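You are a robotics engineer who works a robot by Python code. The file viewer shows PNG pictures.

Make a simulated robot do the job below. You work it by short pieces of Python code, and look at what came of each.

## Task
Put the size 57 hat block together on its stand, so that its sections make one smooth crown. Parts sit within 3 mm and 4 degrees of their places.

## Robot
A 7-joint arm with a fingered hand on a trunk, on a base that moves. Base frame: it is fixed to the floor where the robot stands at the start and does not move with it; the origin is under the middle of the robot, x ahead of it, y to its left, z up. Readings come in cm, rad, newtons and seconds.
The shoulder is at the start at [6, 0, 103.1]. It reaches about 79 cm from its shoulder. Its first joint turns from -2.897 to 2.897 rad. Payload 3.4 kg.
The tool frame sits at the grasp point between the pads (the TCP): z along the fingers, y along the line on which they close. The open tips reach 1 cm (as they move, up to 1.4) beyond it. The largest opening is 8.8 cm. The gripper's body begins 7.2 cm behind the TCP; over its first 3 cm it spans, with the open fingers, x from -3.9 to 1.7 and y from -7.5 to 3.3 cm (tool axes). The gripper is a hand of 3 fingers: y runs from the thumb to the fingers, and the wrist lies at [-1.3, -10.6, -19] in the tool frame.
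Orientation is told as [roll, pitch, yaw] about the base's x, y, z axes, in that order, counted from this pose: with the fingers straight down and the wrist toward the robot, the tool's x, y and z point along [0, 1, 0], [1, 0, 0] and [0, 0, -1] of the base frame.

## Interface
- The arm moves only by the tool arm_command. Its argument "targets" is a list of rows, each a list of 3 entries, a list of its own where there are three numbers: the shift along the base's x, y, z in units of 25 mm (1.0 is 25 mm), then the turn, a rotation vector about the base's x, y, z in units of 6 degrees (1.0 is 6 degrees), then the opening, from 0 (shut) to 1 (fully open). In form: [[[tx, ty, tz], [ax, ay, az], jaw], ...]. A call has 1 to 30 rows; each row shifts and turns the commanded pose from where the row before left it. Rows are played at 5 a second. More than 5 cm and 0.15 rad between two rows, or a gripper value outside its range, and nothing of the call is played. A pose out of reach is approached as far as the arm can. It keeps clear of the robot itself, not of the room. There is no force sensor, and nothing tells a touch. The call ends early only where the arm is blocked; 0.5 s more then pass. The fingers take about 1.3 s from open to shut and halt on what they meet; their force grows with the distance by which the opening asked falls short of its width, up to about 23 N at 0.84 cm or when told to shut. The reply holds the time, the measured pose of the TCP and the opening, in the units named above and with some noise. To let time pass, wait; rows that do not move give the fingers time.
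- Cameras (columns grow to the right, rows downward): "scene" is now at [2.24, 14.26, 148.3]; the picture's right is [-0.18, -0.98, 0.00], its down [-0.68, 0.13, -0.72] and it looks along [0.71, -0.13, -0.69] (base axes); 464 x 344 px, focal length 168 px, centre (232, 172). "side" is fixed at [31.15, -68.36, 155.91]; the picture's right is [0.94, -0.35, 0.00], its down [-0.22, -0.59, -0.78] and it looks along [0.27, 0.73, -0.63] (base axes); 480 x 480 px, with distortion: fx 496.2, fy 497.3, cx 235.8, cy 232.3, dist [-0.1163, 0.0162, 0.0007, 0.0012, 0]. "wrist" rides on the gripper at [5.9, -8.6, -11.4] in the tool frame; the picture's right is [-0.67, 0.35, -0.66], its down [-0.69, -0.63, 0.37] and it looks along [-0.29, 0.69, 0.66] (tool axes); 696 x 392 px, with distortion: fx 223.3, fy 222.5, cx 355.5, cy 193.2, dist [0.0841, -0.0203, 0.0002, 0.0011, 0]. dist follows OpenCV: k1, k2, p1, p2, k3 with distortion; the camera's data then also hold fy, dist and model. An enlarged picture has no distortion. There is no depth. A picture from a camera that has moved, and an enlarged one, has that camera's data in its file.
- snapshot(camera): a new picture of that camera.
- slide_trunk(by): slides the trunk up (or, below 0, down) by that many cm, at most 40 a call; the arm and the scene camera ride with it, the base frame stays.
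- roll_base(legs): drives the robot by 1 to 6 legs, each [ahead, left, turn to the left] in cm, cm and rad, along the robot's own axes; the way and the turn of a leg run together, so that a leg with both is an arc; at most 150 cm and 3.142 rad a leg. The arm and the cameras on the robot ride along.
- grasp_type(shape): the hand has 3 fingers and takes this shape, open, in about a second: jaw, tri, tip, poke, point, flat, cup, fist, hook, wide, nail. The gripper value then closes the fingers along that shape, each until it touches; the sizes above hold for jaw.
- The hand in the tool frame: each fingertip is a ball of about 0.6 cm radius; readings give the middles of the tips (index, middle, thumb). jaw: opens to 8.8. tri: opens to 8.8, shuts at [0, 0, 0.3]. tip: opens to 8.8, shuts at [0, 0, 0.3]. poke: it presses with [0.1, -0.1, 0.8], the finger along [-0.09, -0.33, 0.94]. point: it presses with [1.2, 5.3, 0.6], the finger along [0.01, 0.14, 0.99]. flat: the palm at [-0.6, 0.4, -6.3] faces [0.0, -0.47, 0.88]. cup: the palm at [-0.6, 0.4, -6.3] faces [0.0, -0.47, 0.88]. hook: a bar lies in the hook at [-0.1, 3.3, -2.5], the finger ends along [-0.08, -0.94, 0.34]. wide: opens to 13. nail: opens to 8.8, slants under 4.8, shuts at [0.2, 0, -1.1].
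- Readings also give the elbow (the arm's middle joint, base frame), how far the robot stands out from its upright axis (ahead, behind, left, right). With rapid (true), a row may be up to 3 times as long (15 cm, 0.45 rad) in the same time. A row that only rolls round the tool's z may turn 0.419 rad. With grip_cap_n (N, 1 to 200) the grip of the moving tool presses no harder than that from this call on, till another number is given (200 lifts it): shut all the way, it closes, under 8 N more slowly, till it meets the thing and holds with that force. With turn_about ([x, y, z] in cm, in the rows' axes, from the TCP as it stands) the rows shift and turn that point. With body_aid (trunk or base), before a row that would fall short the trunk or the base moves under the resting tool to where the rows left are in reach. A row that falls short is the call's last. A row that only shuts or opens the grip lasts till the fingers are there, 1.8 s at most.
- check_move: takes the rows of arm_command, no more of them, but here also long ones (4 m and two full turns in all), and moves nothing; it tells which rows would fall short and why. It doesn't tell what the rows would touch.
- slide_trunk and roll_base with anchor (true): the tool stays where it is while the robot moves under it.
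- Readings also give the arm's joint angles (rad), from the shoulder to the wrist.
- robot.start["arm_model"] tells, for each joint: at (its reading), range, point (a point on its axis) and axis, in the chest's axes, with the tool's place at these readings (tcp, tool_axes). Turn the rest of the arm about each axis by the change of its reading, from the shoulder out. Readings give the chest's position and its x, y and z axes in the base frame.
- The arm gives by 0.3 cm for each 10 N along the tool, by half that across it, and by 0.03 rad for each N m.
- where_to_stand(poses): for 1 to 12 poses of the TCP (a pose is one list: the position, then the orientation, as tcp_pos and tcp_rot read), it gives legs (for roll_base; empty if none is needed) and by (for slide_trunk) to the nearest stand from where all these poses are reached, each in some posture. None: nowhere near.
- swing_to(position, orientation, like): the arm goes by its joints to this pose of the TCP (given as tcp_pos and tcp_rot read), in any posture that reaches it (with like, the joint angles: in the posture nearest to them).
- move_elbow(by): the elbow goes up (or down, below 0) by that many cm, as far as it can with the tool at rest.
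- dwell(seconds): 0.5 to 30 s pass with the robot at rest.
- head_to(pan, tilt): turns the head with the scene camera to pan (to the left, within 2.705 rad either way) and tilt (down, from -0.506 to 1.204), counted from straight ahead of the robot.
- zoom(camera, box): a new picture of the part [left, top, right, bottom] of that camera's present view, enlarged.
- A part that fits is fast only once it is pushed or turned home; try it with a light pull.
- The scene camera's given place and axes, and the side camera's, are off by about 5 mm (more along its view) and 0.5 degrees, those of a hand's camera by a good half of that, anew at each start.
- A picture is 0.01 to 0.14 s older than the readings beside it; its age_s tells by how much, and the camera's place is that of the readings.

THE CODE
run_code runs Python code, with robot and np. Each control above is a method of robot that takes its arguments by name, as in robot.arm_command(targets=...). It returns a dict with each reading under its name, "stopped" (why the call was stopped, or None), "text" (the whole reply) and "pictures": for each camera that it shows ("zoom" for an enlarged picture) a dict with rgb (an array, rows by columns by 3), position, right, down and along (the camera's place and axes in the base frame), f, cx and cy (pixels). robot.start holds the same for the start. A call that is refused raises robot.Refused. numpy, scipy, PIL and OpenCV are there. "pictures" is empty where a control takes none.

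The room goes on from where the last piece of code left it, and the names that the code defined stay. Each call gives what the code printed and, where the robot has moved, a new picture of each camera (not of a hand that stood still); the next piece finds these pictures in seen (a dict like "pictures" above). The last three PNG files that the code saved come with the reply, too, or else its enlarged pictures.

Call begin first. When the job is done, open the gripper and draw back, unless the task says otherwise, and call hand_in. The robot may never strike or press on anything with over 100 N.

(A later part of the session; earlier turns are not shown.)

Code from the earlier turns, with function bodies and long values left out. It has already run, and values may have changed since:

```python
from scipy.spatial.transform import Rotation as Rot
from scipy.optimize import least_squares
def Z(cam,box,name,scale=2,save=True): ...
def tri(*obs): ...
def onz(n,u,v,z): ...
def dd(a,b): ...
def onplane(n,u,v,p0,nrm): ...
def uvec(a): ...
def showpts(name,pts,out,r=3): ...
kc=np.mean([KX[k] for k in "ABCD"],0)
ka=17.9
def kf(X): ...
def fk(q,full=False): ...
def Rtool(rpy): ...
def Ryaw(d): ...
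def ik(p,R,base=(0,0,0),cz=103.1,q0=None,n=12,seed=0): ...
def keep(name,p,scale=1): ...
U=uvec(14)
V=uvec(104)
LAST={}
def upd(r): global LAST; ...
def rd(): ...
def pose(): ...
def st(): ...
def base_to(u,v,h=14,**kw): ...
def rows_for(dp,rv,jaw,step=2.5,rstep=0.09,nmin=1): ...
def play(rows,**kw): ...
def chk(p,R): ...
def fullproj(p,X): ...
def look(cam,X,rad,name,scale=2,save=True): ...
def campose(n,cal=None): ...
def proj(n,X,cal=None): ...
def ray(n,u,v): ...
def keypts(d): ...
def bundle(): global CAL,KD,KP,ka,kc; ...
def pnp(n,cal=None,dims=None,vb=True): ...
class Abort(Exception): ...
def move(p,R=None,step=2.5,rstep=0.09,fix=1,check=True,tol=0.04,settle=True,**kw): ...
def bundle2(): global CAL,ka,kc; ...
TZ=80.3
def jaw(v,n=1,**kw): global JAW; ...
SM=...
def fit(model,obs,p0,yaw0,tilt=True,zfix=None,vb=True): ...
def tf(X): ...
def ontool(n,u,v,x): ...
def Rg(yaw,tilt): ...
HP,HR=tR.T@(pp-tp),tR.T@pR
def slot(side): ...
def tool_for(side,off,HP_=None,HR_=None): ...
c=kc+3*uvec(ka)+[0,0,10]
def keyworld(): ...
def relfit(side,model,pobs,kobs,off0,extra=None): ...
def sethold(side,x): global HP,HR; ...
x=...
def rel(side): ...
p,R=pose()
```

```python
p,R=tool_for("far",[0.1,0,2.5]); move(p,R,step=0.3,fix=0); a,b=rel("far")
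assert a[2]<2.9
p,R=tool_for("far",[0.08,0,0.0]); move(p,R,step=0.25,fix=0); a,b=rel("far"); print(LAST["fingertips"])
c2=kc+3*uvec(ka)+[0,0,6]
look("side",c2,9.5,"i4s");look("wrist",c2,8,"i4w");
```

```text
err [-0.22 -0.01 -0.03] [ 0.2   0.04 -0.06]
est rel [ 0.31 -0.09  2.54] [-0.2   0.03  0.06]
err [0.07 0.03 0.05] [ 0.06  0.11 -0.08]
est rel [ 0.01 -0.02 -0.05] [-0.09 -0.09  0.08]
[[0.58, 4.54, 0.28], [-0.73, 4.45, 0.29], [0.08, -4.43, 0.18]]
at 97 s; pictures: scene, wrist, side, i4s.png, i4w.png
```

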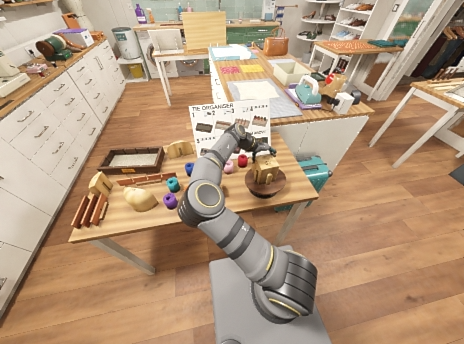

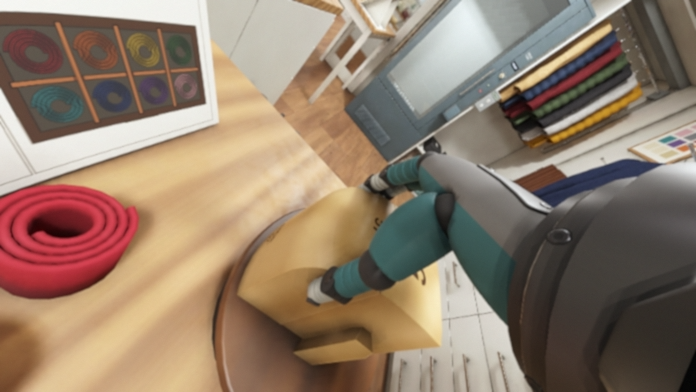

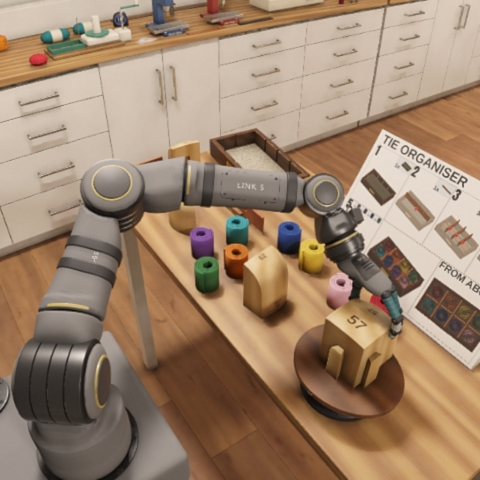

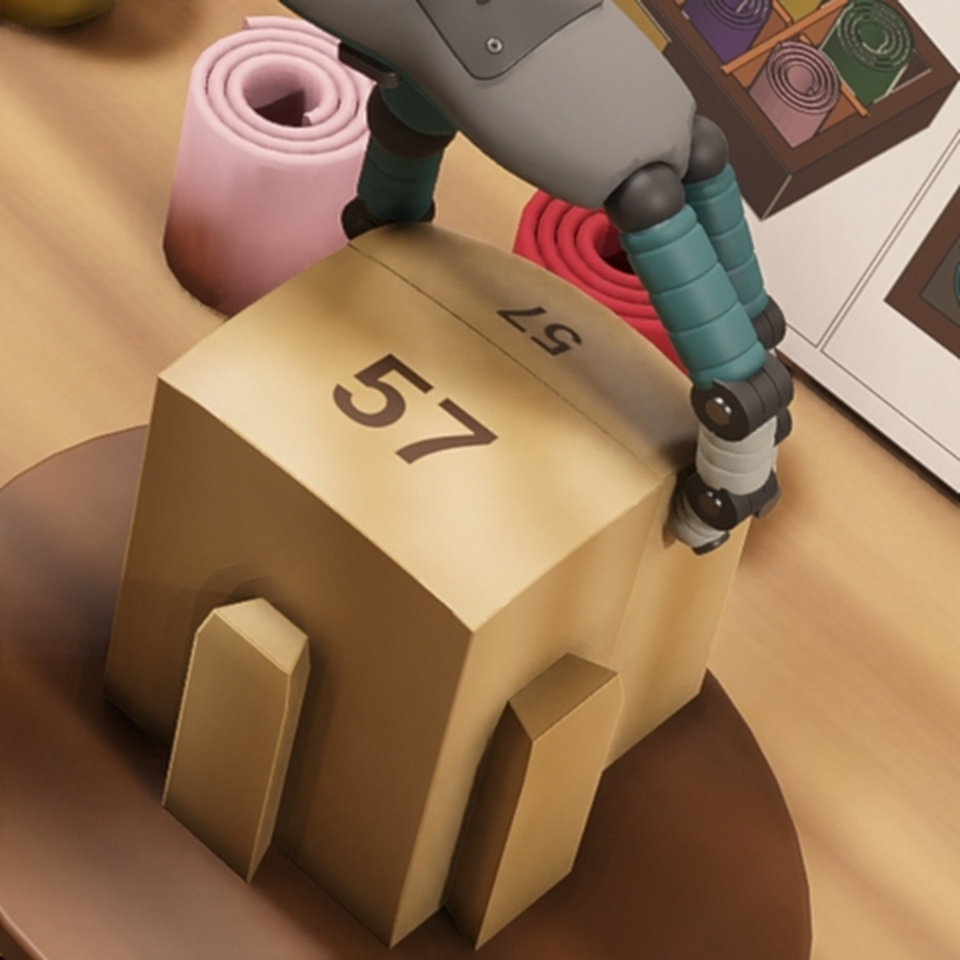

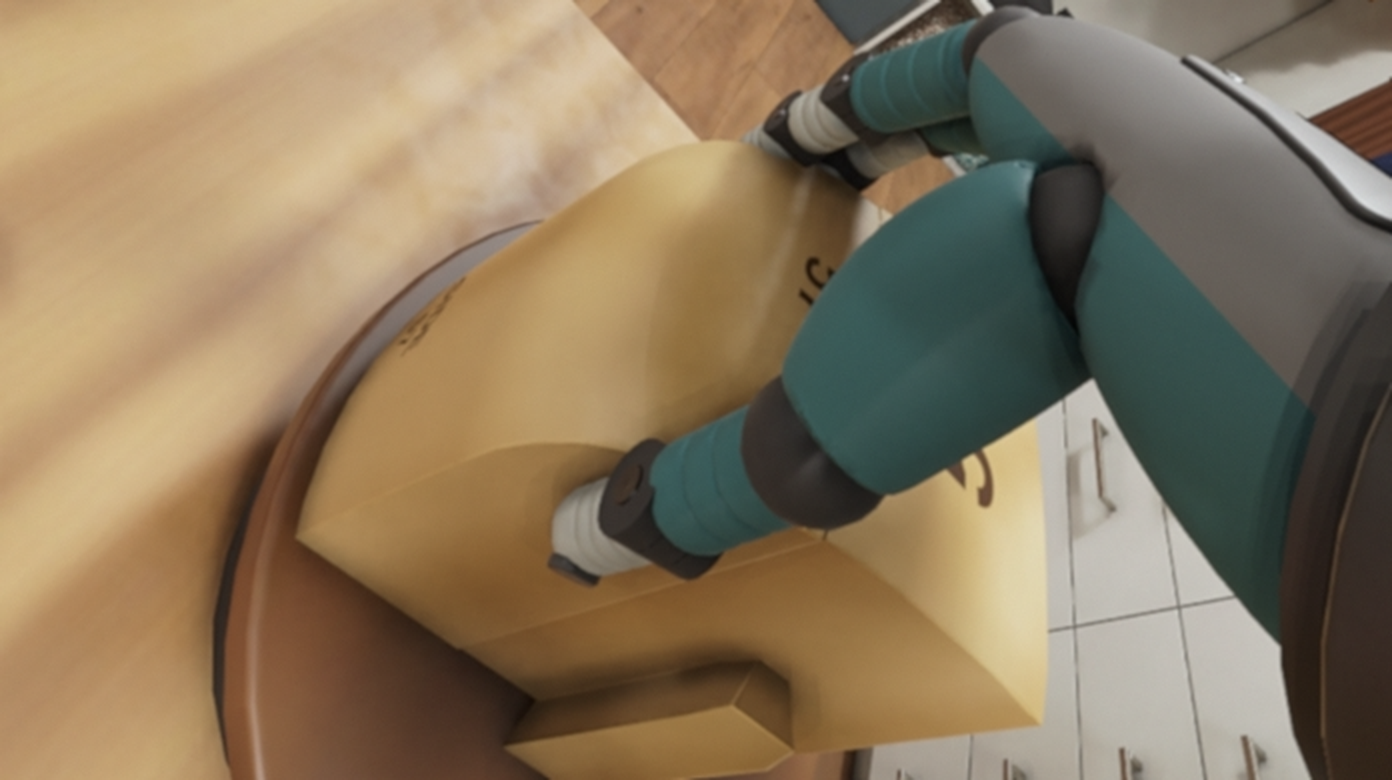

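```python
jaw(0.72); jaw(0.82)
p,R=pose(); move(p+[0,0,12],R,step=1.2,fix=0); st()
look("side",c2,9.5,"i5s");look("wrist",c2,8.5,"i5w");
```

```text
jaw 0.72 w 9.2 [[0.46, 5.31, 0.1], [-1.04, 5.3, 0.23], [-0.05, -5.27, -0.01]]
jaw 0.82 w 10.51 [[0.48, 5.88, -0.22], [-0.99, 5.9, -0.25], [0.02, -6.01, -0.42]]
err [ 0.09 -0.03  0.14] [0. 0. 0.]
tcp [70.76, -25.37, 106.2] rot deg [  0.4   -9.45 -72.54] w 10.51 q [-0.913, 0.934, -1.52, 1.356, 0.216, 1.269, 1.143] elbow [34.74, -9.38, 118.42] base [17.74, -28.69, 0.248] cz 103.02
at 103 s; pictures: scene, wrist, side, i5s.png, i5w.png
```

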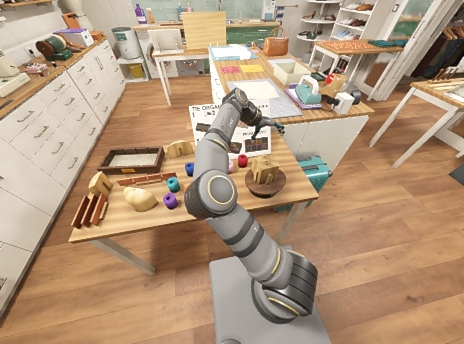

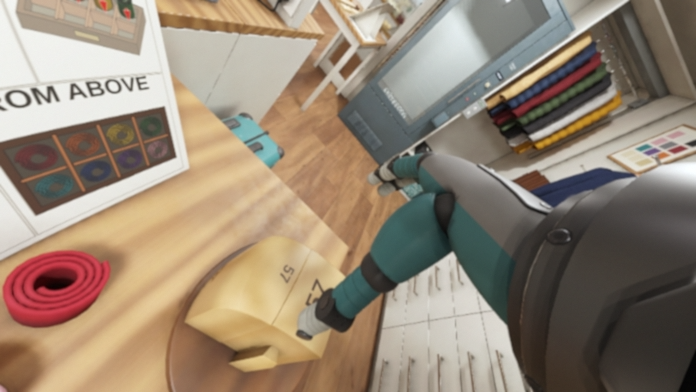

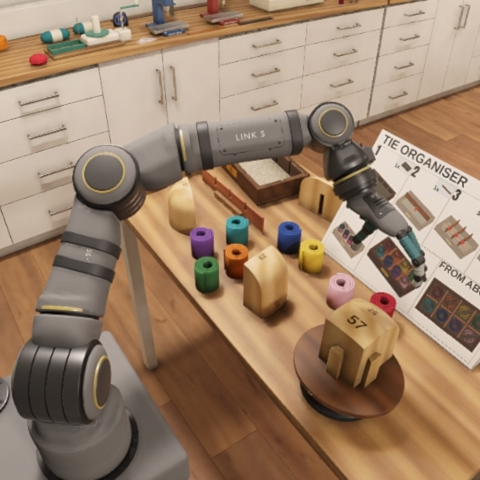

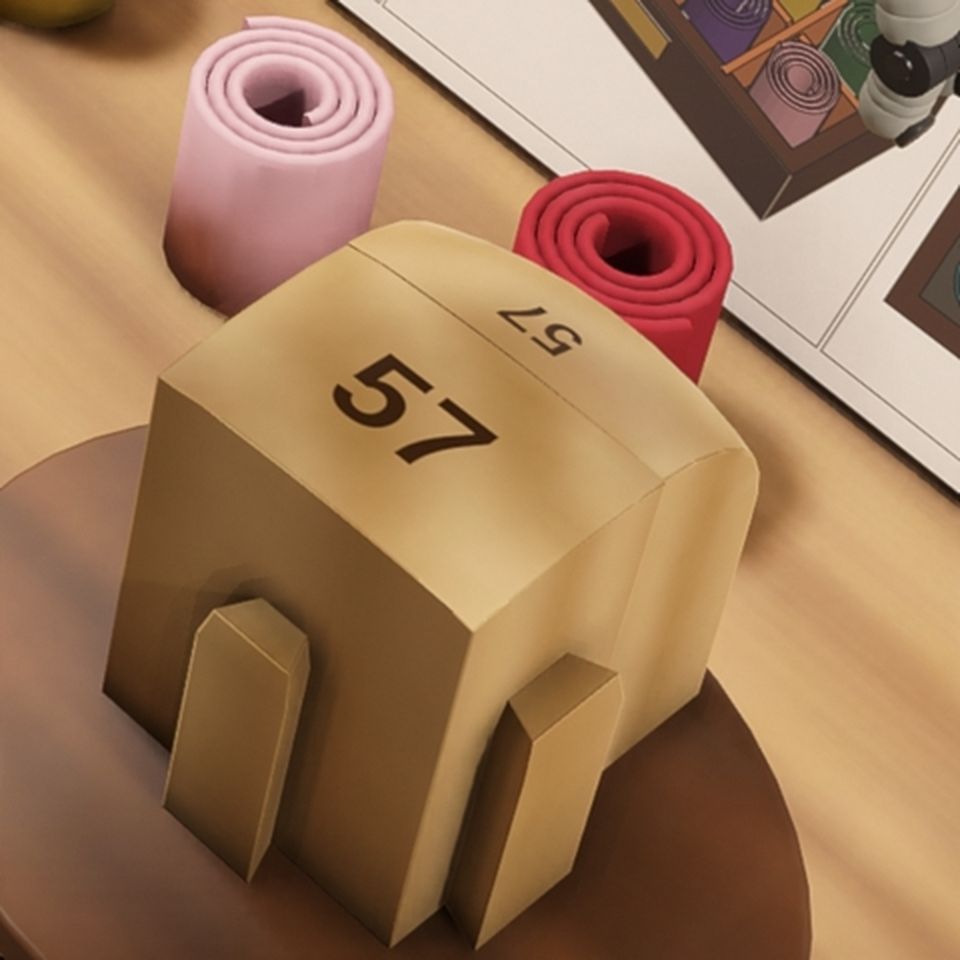

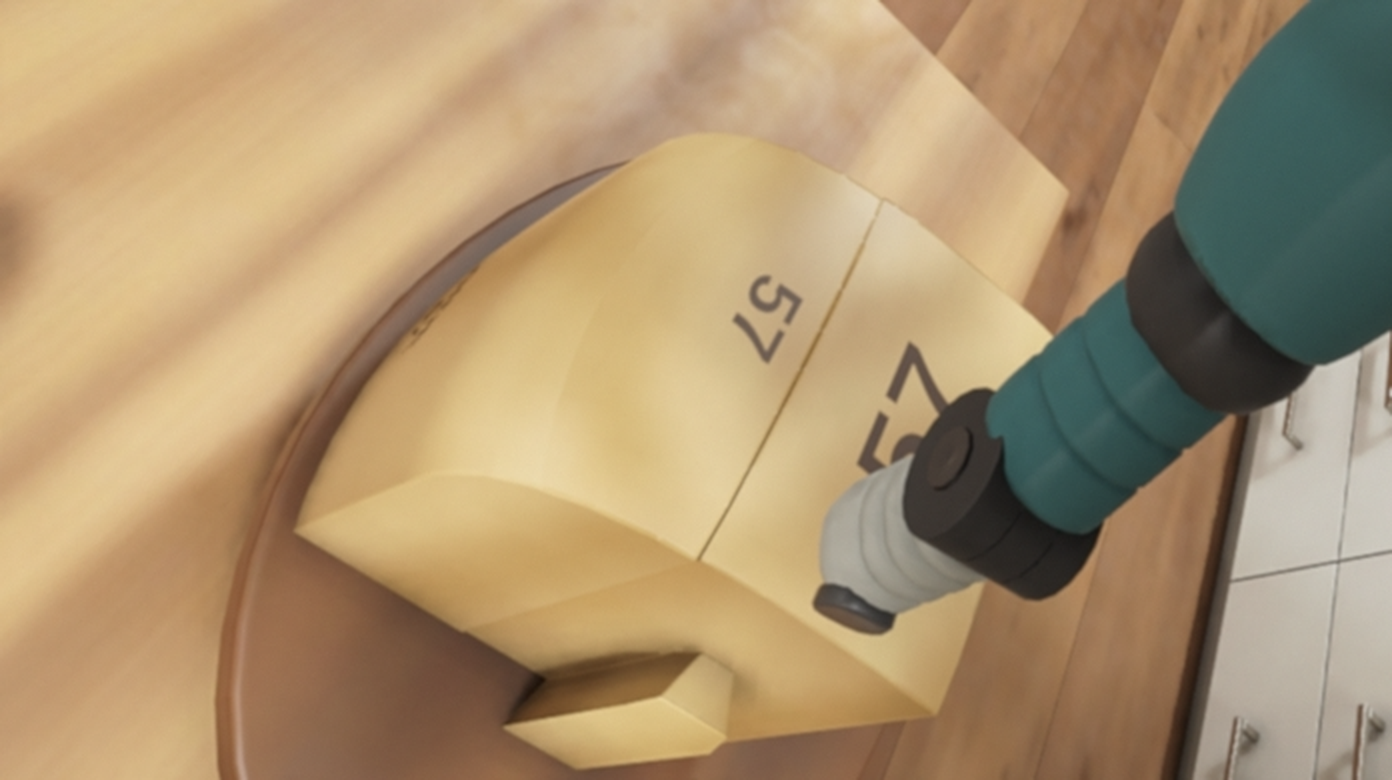

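```python
s2n,_=tri(("s2_side",374,173),("s2_scene",175,233)); s2f,_=tri(("s2_side",608,109),("s2_scene",181,103)); print(s2n,s2f,dd(s2n,s2f))
s2c=(s2n+s2f)/2; s2c[2]=TZ; s2a=dd(s2n,s2f)[1]
def B(u,v,h=14): T=u*U+v*V; return (T[0],T[1],np.radians(h))
g2=s2c+2.0*uvec(s2a+90)+[0,0,7.9]
for b in [(10,15),(10,25),(10,35)]:
    print(b,[(round(a,2),q) for a,q,c in ik(g2,Rg(s2a,-10),B(*b),n=3)[:1]])
for b in [(10,-50),(10,-60),(14,-60),(10,-70),(14,-70)]:
    for off in [[2,0,13],[0,0,0]]:
        p,R=tool_for("near",off)
        print(b,off,[(round(a,2),q,c) for a,q,c in ik(p,R,B(*b),n=3)[:1]])
```

```text
[55.55 45.74 90.62] [63.37 47.05 90.69] (np.float64(7.93), np.float64(9.5))
(10, 15) [(0.86, array([-0.95,  0.7 , -0.68,  1.7 , -0.2 ,  0.15,  0.82]))]
(10, 25) [(0.71, array([-0.63,  0.55, -0.52,  1.85,  0.03,  0.01,  0.33]))]
(10, 35) [(0.68, array([ 0.02,  0.48, -0.05,  1.88, -0.15, -0.04,  0.18]))]
(10, -50) [2, 0, 13] [(0.65, array([ 1.31,  0.56,  1.5 ,  1.66,  0.25,  1.36, -1.52]), array([ 13.06, -12.7 ,  21.94]))]
(10, -50) [0, 0, 0] [(0.76, array([ 1.13,  0.82,  1.3 ,  1.8 ,  0.03,  1.07, -1.59]), array([ 17.42, -16.51,  17.03]))]
(10, -60) [2, 0, 13] [(0.8, array([ 1.03,  0.4 ,  1.37,  1.68,  0.43,  1.21, -1.47]), array([14.51, -7.47, 23.76]))]
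(10, -60) [0, 0, 0] [(0.75, array([ 0.87,  0.76,  1.25,  1.82,  0.11,  0.89, -1.48]), array([ 20.61, -12.26,  18.15]))]
(14, -60) [2, 0, 13] [(0.65, array([-0.93, -0.03, -0.81,  1.85,  0.81,  1.35, -1.72]), array([ 9.03, -0.25, 26.13]))]
(14, -60) [0, 0, 0] [(0.56, array([ 0.98,  0.56,  1.27,  2.  ,  0.36,  0.86, -1.65]), array([ 17.06, -10.45,  21.48]))]
(10, -70) [2, 0, 13] [(0.94, array([ 0.55,  0.4 ,  1.13,  1.58,  0.43,  1.07, -1.3 ]), array([17.44, -3.38, 23.46]))]
(10, -70) [0, 0, 0] [(0.85, array([ 0.5 ,  0.73,  1.11,  1.72,  0.18,  0.76, -1.37]), array([23.75, -6.25, 18.43]))]
(14, -70) [2, 0, 13] [(0.81, array([ 0.62,  0.14,  1.07,  1.75,  0.71,  1.1 , -1.46]), array([12.1 , -0.59, 25.59]))]
(14, -70) [0, 0, 0] [(0.67, array([ 0.59,  0.6 ,  1.17,  1.9 ,  0.33,  0.69, -1.45]), array([21.  , -6.3 , 20.71]))]
at 103 s; pictures: none, as the robot has not moved
```

```python
x,y,h=LAST["robot x, y, heading"]
move(np.array([x,y,0])+48*U+[0,0,109],Rg(10,0),fix=0); st()
base_to(10,14); st()
upd(robot.head_to(pan=0.1,tilt=0.85))
move(g2+[0,0,11],Rg(s2a,-10),fix=0); st()
look("wrist",s2c+[0,2,5],8.5,"g5");look("scene",s2c+[0,2,5],12,"g5c");
```

```text
err [0.05 0.12 0.05] [-0.22  0.25  0.14]
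tcp [64.26, -17.2, 108.95] rot deg [ 0.17 -0.29  9.85] w 10.51 q [-2.004, 0.23, -2.173, 1.836, 0.305, 0.798, -0.182] elbow [22.76, -22.29, 128.74] base [17.74, -28.69, 0.248] cz 102.84
base u,v,h 9.55452488100376 13.685055874868764 13.693691303626675
tcp [53.2, 27.12, 109.03] rot deg [ 0.11 -0.29  9.34] w 10.51 q [-2.004, 0.23, -2.171, 1.836, 0.304, 0.798, -0.182] elbow [11.77, 22.25, 128.55] base [5.96, 15.59, 0.239] cz 102.9
err [0.11 0.07 0.03] [0.05 0.04 0.17]
tcp [59.02, 48.29, 99.17] rot deg [ -0.06 -10.03   9.34] w 10.51 q [-1.185, 0.632, -1.018, 1.571, 0.298, 0.454, 0.337] elbow [17.45, 33.4, 123.06] base [5.97, 15.57, 0.239] cz 102.93
at 115 s; pictures: scene, wrist, side, g5.png, g5c.png
```

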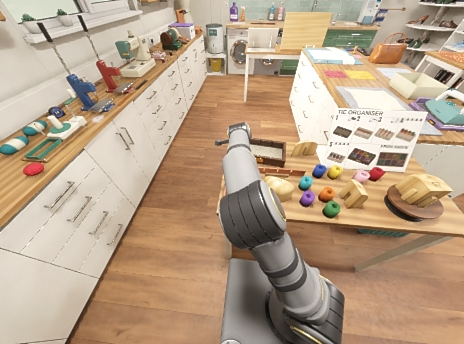

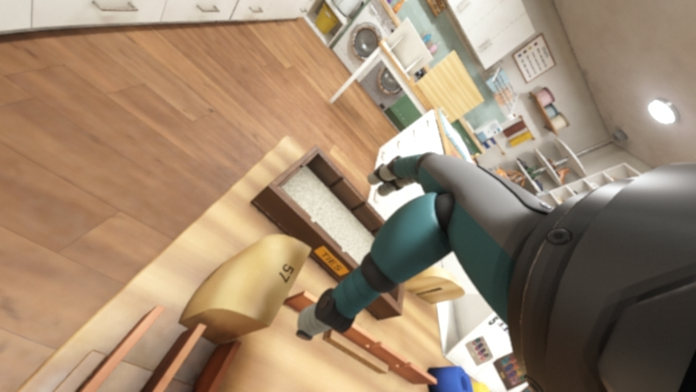

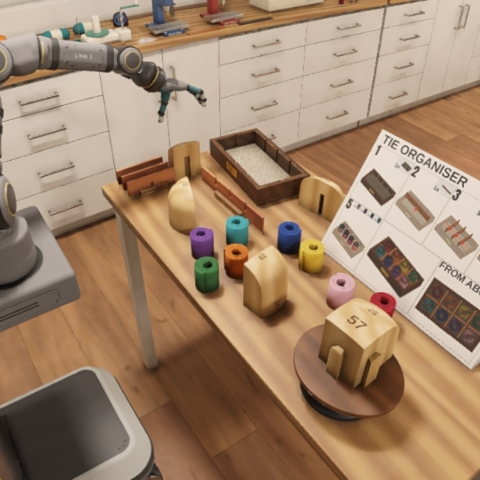

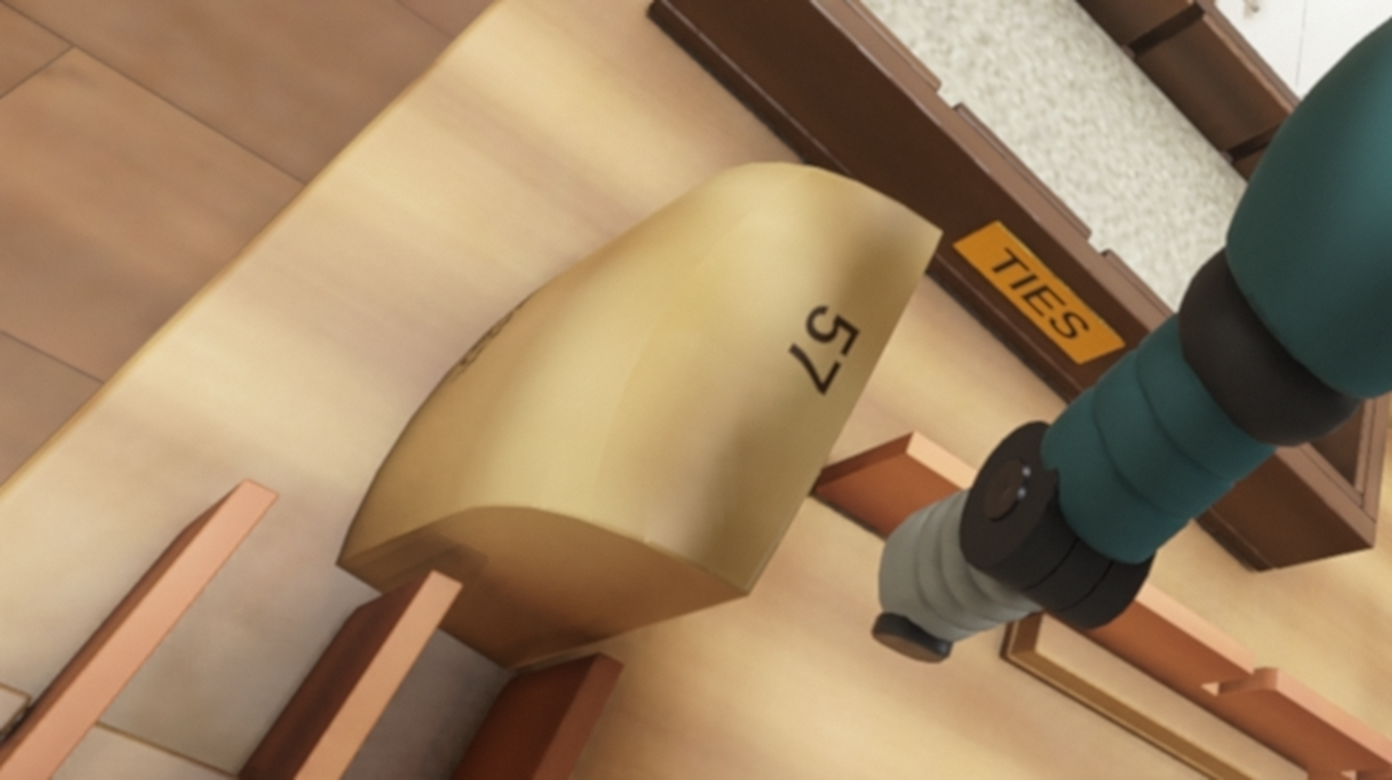

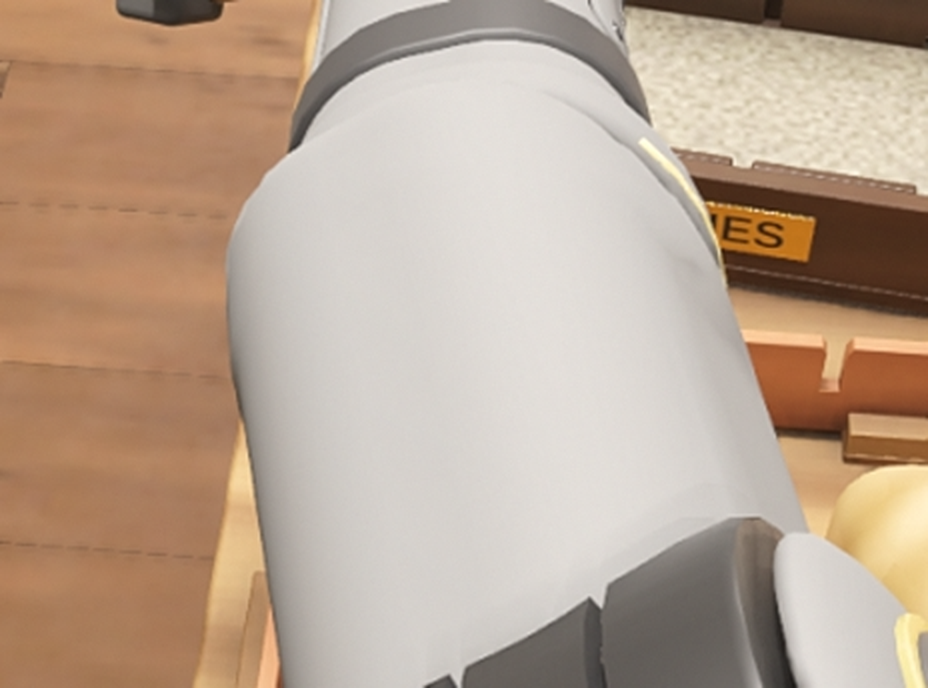

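```python
p,R=fit(SM,{"g5":{"T+":(749,595),"T-":(942,232),"I+":(508,669),"O+":(335,564)}},s2c,100,tilt=False)
p2,R2=fit(SM,{"g5":{"T+":(749,595),"T-":(942,232),"I+":(508,669),"O+":(335,564)},"s2_side":{"T+":(374,173),"T-":(608,109),"I+":(399,451),"I-":(623,387),"G-":(536,410),"Gt-":(524,229),"Gt+":(475,241)}},s2c,100,tilt=False)
print("div1",tri(("g5",622,664),("s2_side",387,327),("s2_scene",230,309)))
print("div2",tri(("g5",462,585),("s2_side",335,281),("s2_scene",148,334)))
print("div3",tri(("g5",277,496),("s2_side",284,234),("s2_scene",64,362)))
```

```text
fit ['g5'] [59.22 46.88 80.33] yaw,tiltX,tiltY [99.1  0.   0. ] rms 0.019
fit ['g5', 's2_side'] [59.4  46.88 80.33] yaw,tiltX,tiltY [99.59 -0.01 -0.  ] rms 0.197
div1 (array([55.41, 45.58, 85.18]), [0.29, 0.25, 0.23])
div2 (array([54.59, 48.83, 85.22]), [0.29, 0.21, 0.23])
div3 (array([53.72, 52.11, 85.28]), [0.29, 0.24, 0.26])
at 115 s; pictures: none, as the robot has not moved
```

```python
s2c=np.array([59.25,46.82,TZ]); s2a=9.2
g2=s2c+2.05*uvec(s2a+90)+[0,0,8.0]-0.05*uvec(s2a)
move(g2+[0,0,3.5],Rg(s2a,-10),step=1.2,fix=0)
move(g2,Rg(s2a,-10),step=0.6); st()
jaw(0.72)
look("wrist",s2c+[0,2,6],7.5,"g6");look("side",s2c+[0,2,7],9,"g6s");
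```

```text
err [-0.15 -0.13 -0.05] [ 0.05  0.04 -0.13]
  fix [ 0.05 -0.02 -0.03] [ 0.05  0.04 -0.13]
err [ 0.08 -0.03  0.08] [ 0.05  0.04 -0.13]
tcp [58.79, 48.87, 88.22] rot deg [ -0.06 -10.03   9.34] w 10.51 q [-1.096, 0.798, -0.852, 1.662, 0.372, 0.199, 0.368] elbow [18.84, 36.22, 119.42] base [5.97, 15.57, 0.239] cz 102.93
jaw 0.72 w 8.98 [[0.5, 5.22, -0.02], [-0.87, 5.15, 0.26], [0.14, -5.39, -0.04]]
at 122 s; pictures: scene, wrist, side, g6.png, g6s.png
```

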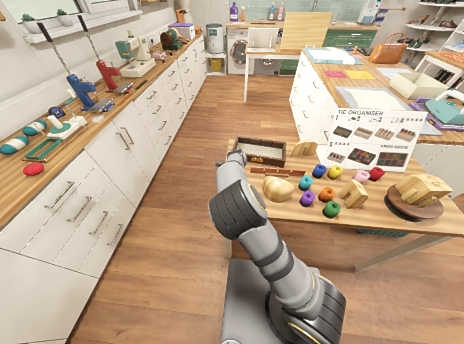

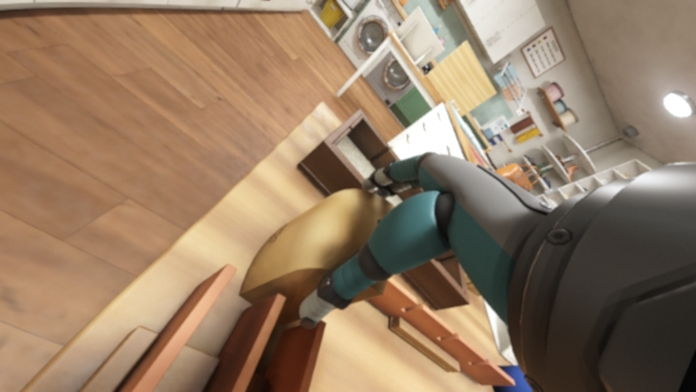

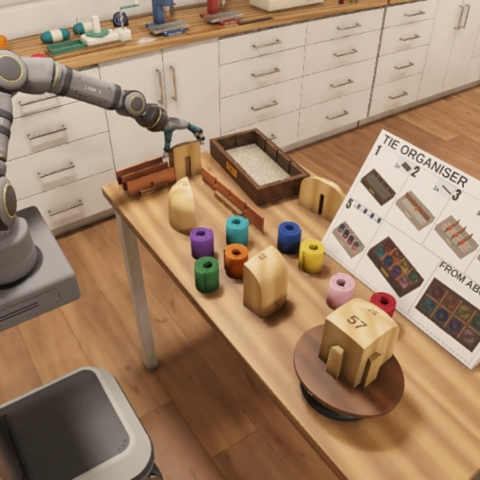

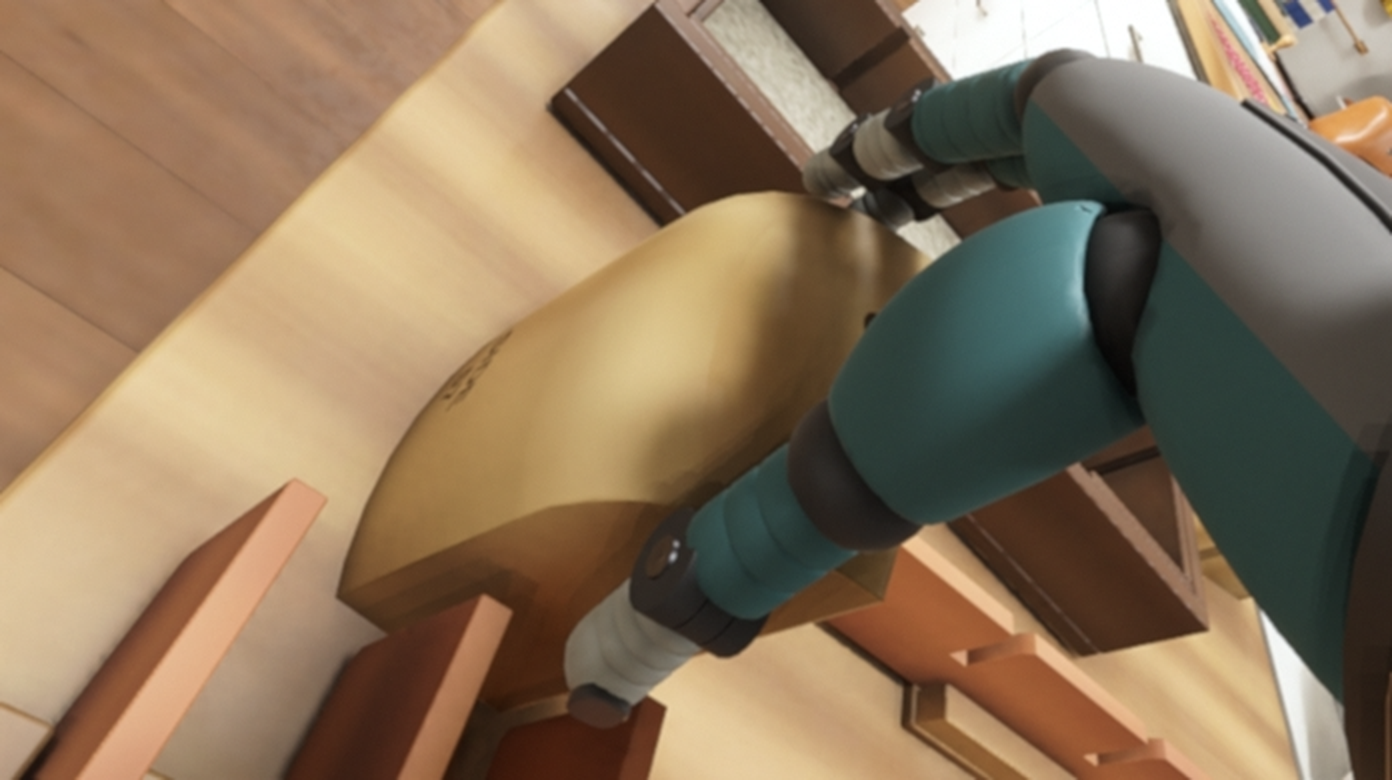

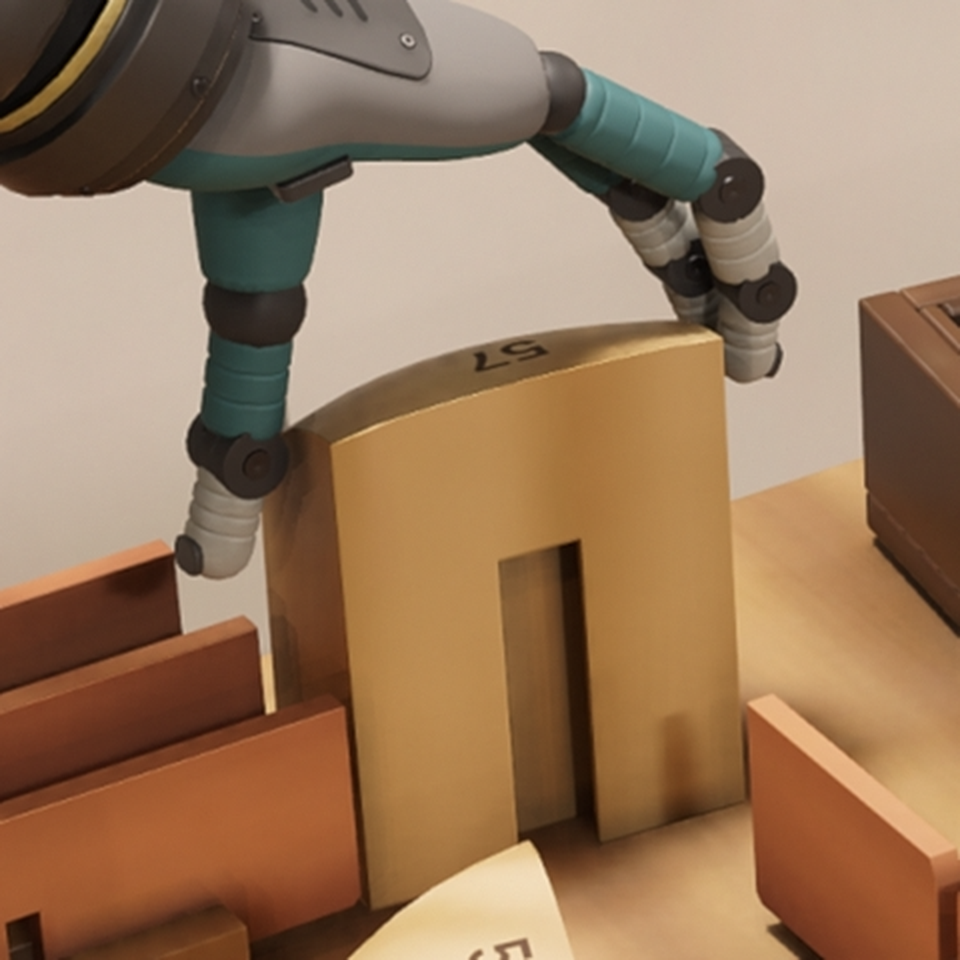

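```python
jaw(0.3,grip_cap_n=6); jaw(0.0,grip_cap_n=20); st()
p,R=pose()
move(p+[0,0,0.6],R,step=0.3,fix=0)
move(p+[0,0,1.2]+0.4*uvec(s2a),R,step=0.3,fix=0)
move(p+[0,0,6.5]+0.5*uvec(s2a),R,step=0.7,fix=0)
move(p+[0,0,20],R,step=1.5,fix=0); st(); print(LAST["fingertips"])
c=s2c+[0,1,25]
look("side",c,8,"h2s");look("wrist",c,7,"h2w");
```

```text
jaw 0.3 w 7.64 [[0.57, 4.64, 0.29], [-0.94, 4.61, 0.31], [-0.02, -4.38, 0.22]]
jaw 0.0 w 7.65 [[0.56, 4.64, 0.27], [-0.88, 4.45, 0.33], [-0.07, -4.28, 0.25]]
tcp [58.79, 48.72, 88.25] rot deg [ -0.06 -10.03   9.34] w 7.65 q [-1.093, 0.796, -0.85, 1.662, 0.372, 0.201, 0.367] elbow [19.3, 36.53, 119.47] base [5.97, 15.57, 0.239] cz 102.94
err [-0.06 -0.12  0.08] [0. 0. 0.]
err [ 0.03 -0.04 -0.03] [0. 0. 0.]
err [-0.06 -0.02 -0.06] [-0.35 -0.29  0.33]
err [0.11 0.   0.03] [ 0.16  0.08 -0.08]
tcp [58.68, 48.72, 108.22] rot deg [ -0.23 -10.08   9.45] w 7.62 q [-1.196, 0.56, -1.089, 1.36, 0.244, 0.716, 0.337] elbow [17.16, 32.31, 124.18] base [5.97, 15.57, 0.239] cz 102.95
[[0.56, 4.64, 0.27], [-0.88, 4.45, 0.33], [-0.07, -4.28, 0.25]]
at 133 s; pictures: scene, wrist, side, h2s.png, h2w.png
```

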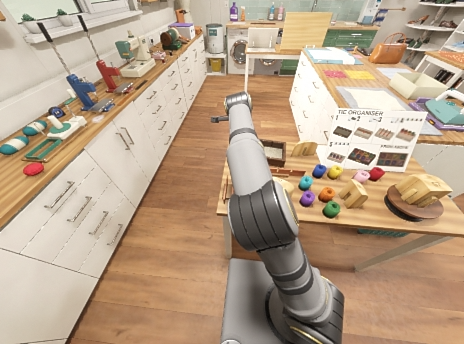

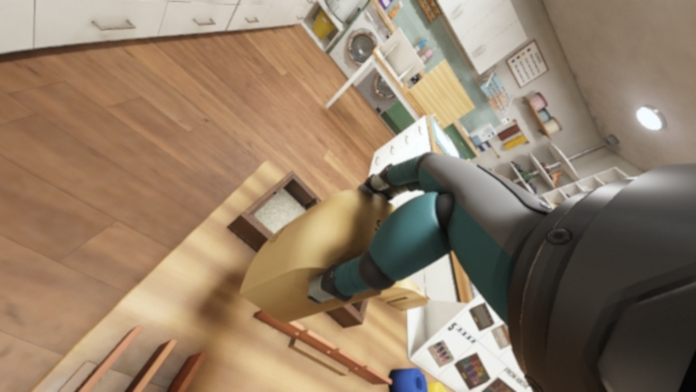

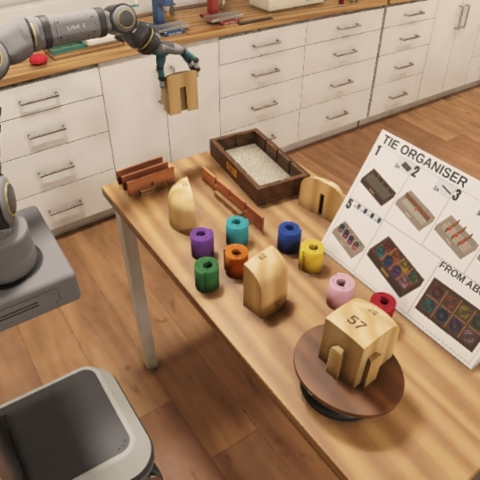

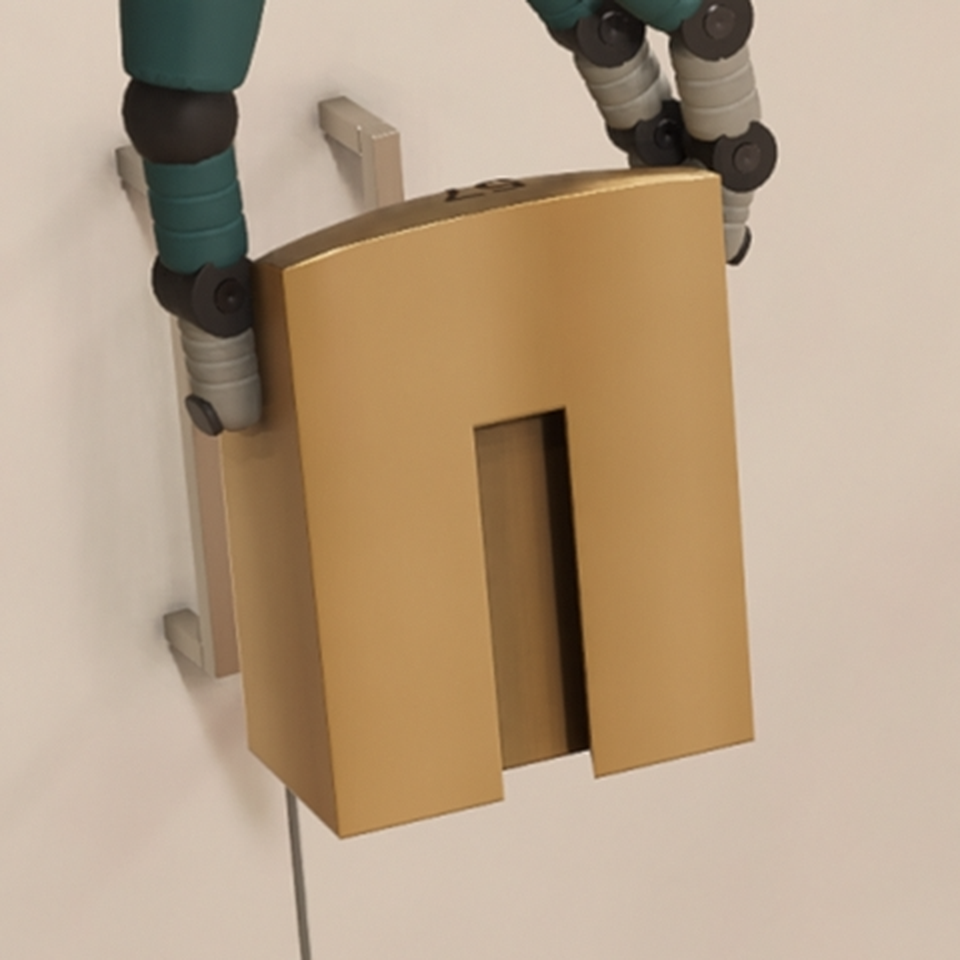

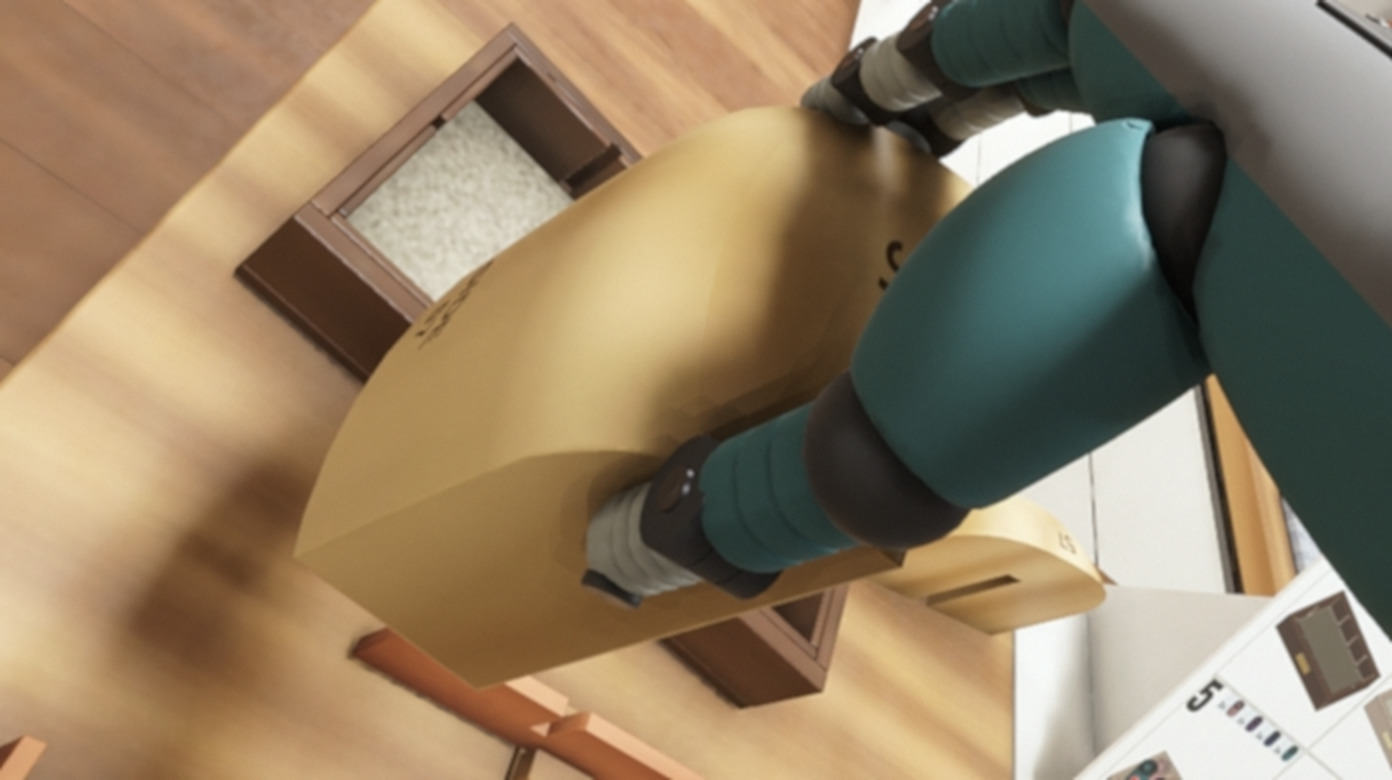

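```python
o={"h2s":{"T+":(283,269),"T-":(719,177),"I+":(340,839),"I-":(755,740),"O+":(247,748),"G+":(504,799),"G-":(595,778),"Gt+":(473,428),"Gt-":(567,405)}}
pp,pR=fit(SM,o,s2c+[0,0,20],100)
tp,tR=pose(); HR=tR.T@pR
ow={"T+":(902,566),"I+":(477,689),"O+":(293,555)}
def f(t): return (proj("h2w",np.array([SM[k] for k in ow])@pR.T+t)-np.array(list(ow.values()))).ravel()
r=least_squares(f,pp); print(r.x,r.fun); HP=tR.T@(r.x-tp); print(HP)
x,y,h=LAST["robot x, y, heading"]
move(np.array([x,y,0])+42*U+5*V+[0,0,111],Rg(50,-10),step=1.5,rstep=0.06,fix=0); st()
base_to(10,-60); st()
upd(robot.head_to(pan=0.0,tilt=0.85)); print(LAST["fingertips"])
```

```text
fit ['h2s'] [ 59.55  45.86 100.71] yaw,tiltX,tiltY [98.9  -0.51  0.85] rms 0.019
[ 59.39  46.8  100.31] [-0.81 -1.65  3.17  0.99 -1.87  1.29]
[-1.98 -1.01  7.87]
err [-0.34 -0.16 -0.02] [-0.   -0.14 -0.33]
tcp [45.85, 30.74, 111.02] rot deg [ 0.11 -9.91 50.31] w 7.59 q [-1.312, -0.82, -0.916, 2.035, -0.506, 0.853, -0.157] elbow [14.45, -0.22, 121.91] base [5.97, 15.57, 0.239] cz 102.86
base u,v,h 11.04908361168861 -60.01573919682998 14.55312799632291
tcp [64.41, -40.51, 110.96] rot deg [  0.17 -10.03  50.99] w 7.76 q [-1.312, -0.82, -0.916, 2.033, -0.504, 0.855, -0.157] elbow [33.49, -71.94, 122.5] base [25.24, -55.56, 0.254] cz 102.8
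[[0.56, 4.64, 0.27], [-0.85, 4.57, 0.4], [0.0, -4.19, 0.29]]
at 144 s; pictures: scene, wrist, side
```

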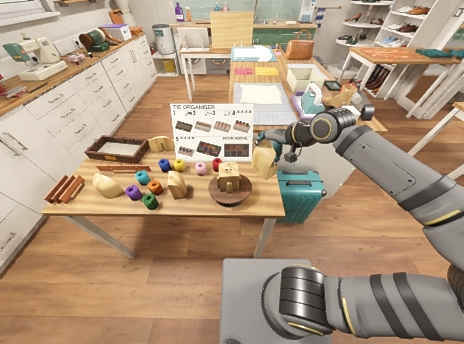

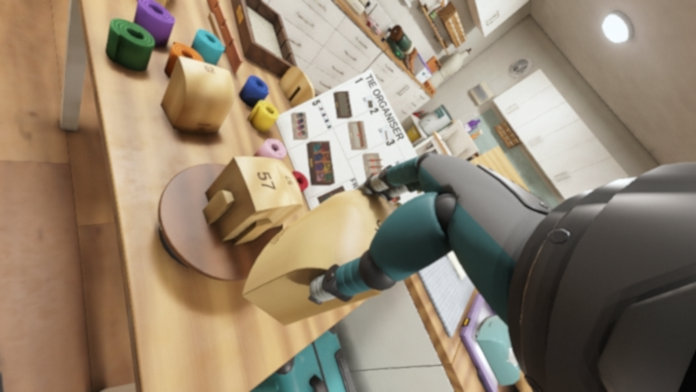

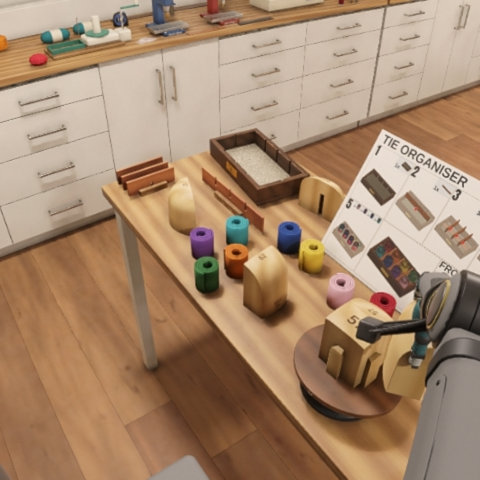

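```python
p,R=tool_for("near",[2.2,0,13]); move(p,R,step=1.5,rstep=0.06,fix=0); st()
p,R=tool_for("near",[1.3,0,8.2]); move(p,R,step=0.8,fix=0); st(); rel("near"); print(LAST["fingertips"])
c=kc-3*uvec(ka)+[0,0,9]
look("side",c,10,"j1s");look("scene",c,10,"j1c");look("wrist",c+[0,0,-1],8,"j1w");
```

```text
err [ 0.03  0.01 -0.09] [0.25 0.21 0.07]
tcp [60.08, -29.6, 107.44] rot deg [  0.52  -9.28 108.58] w 7.72 q [-2.128, -1.065, -1.258, 1.709, -0.417, 1.218, -0.855] elbow [49.3, -67.3, 116.68] base [25.24, -55.54, 0.254] cz 102.92
err [-0.07 -0.04  0.15] [-0.13  0.08 -0.04]
tcp [61.04, -29.27, 102.4] rot deg [  0.52  -9.68 108.69] w 7.71 q [-2.131, -1.126, -1.356, 1.78, -0.464, 1.124, -0.915] elbow [49.65, -67.82, 114.64] base [25.24, -55.54, 0.254] cz 102.92
est rel [ 1.2  -0.03  8.06] [-0.1   0.12  0.04]
[[0.56, 4.64, 0.27], [-0.85, 4.57, 0.4], [-0.05, -4.17, 0.32]]
at 151 s; pictures: scene, wrist, side, j1s.png, j1c.png, j1w.png
```

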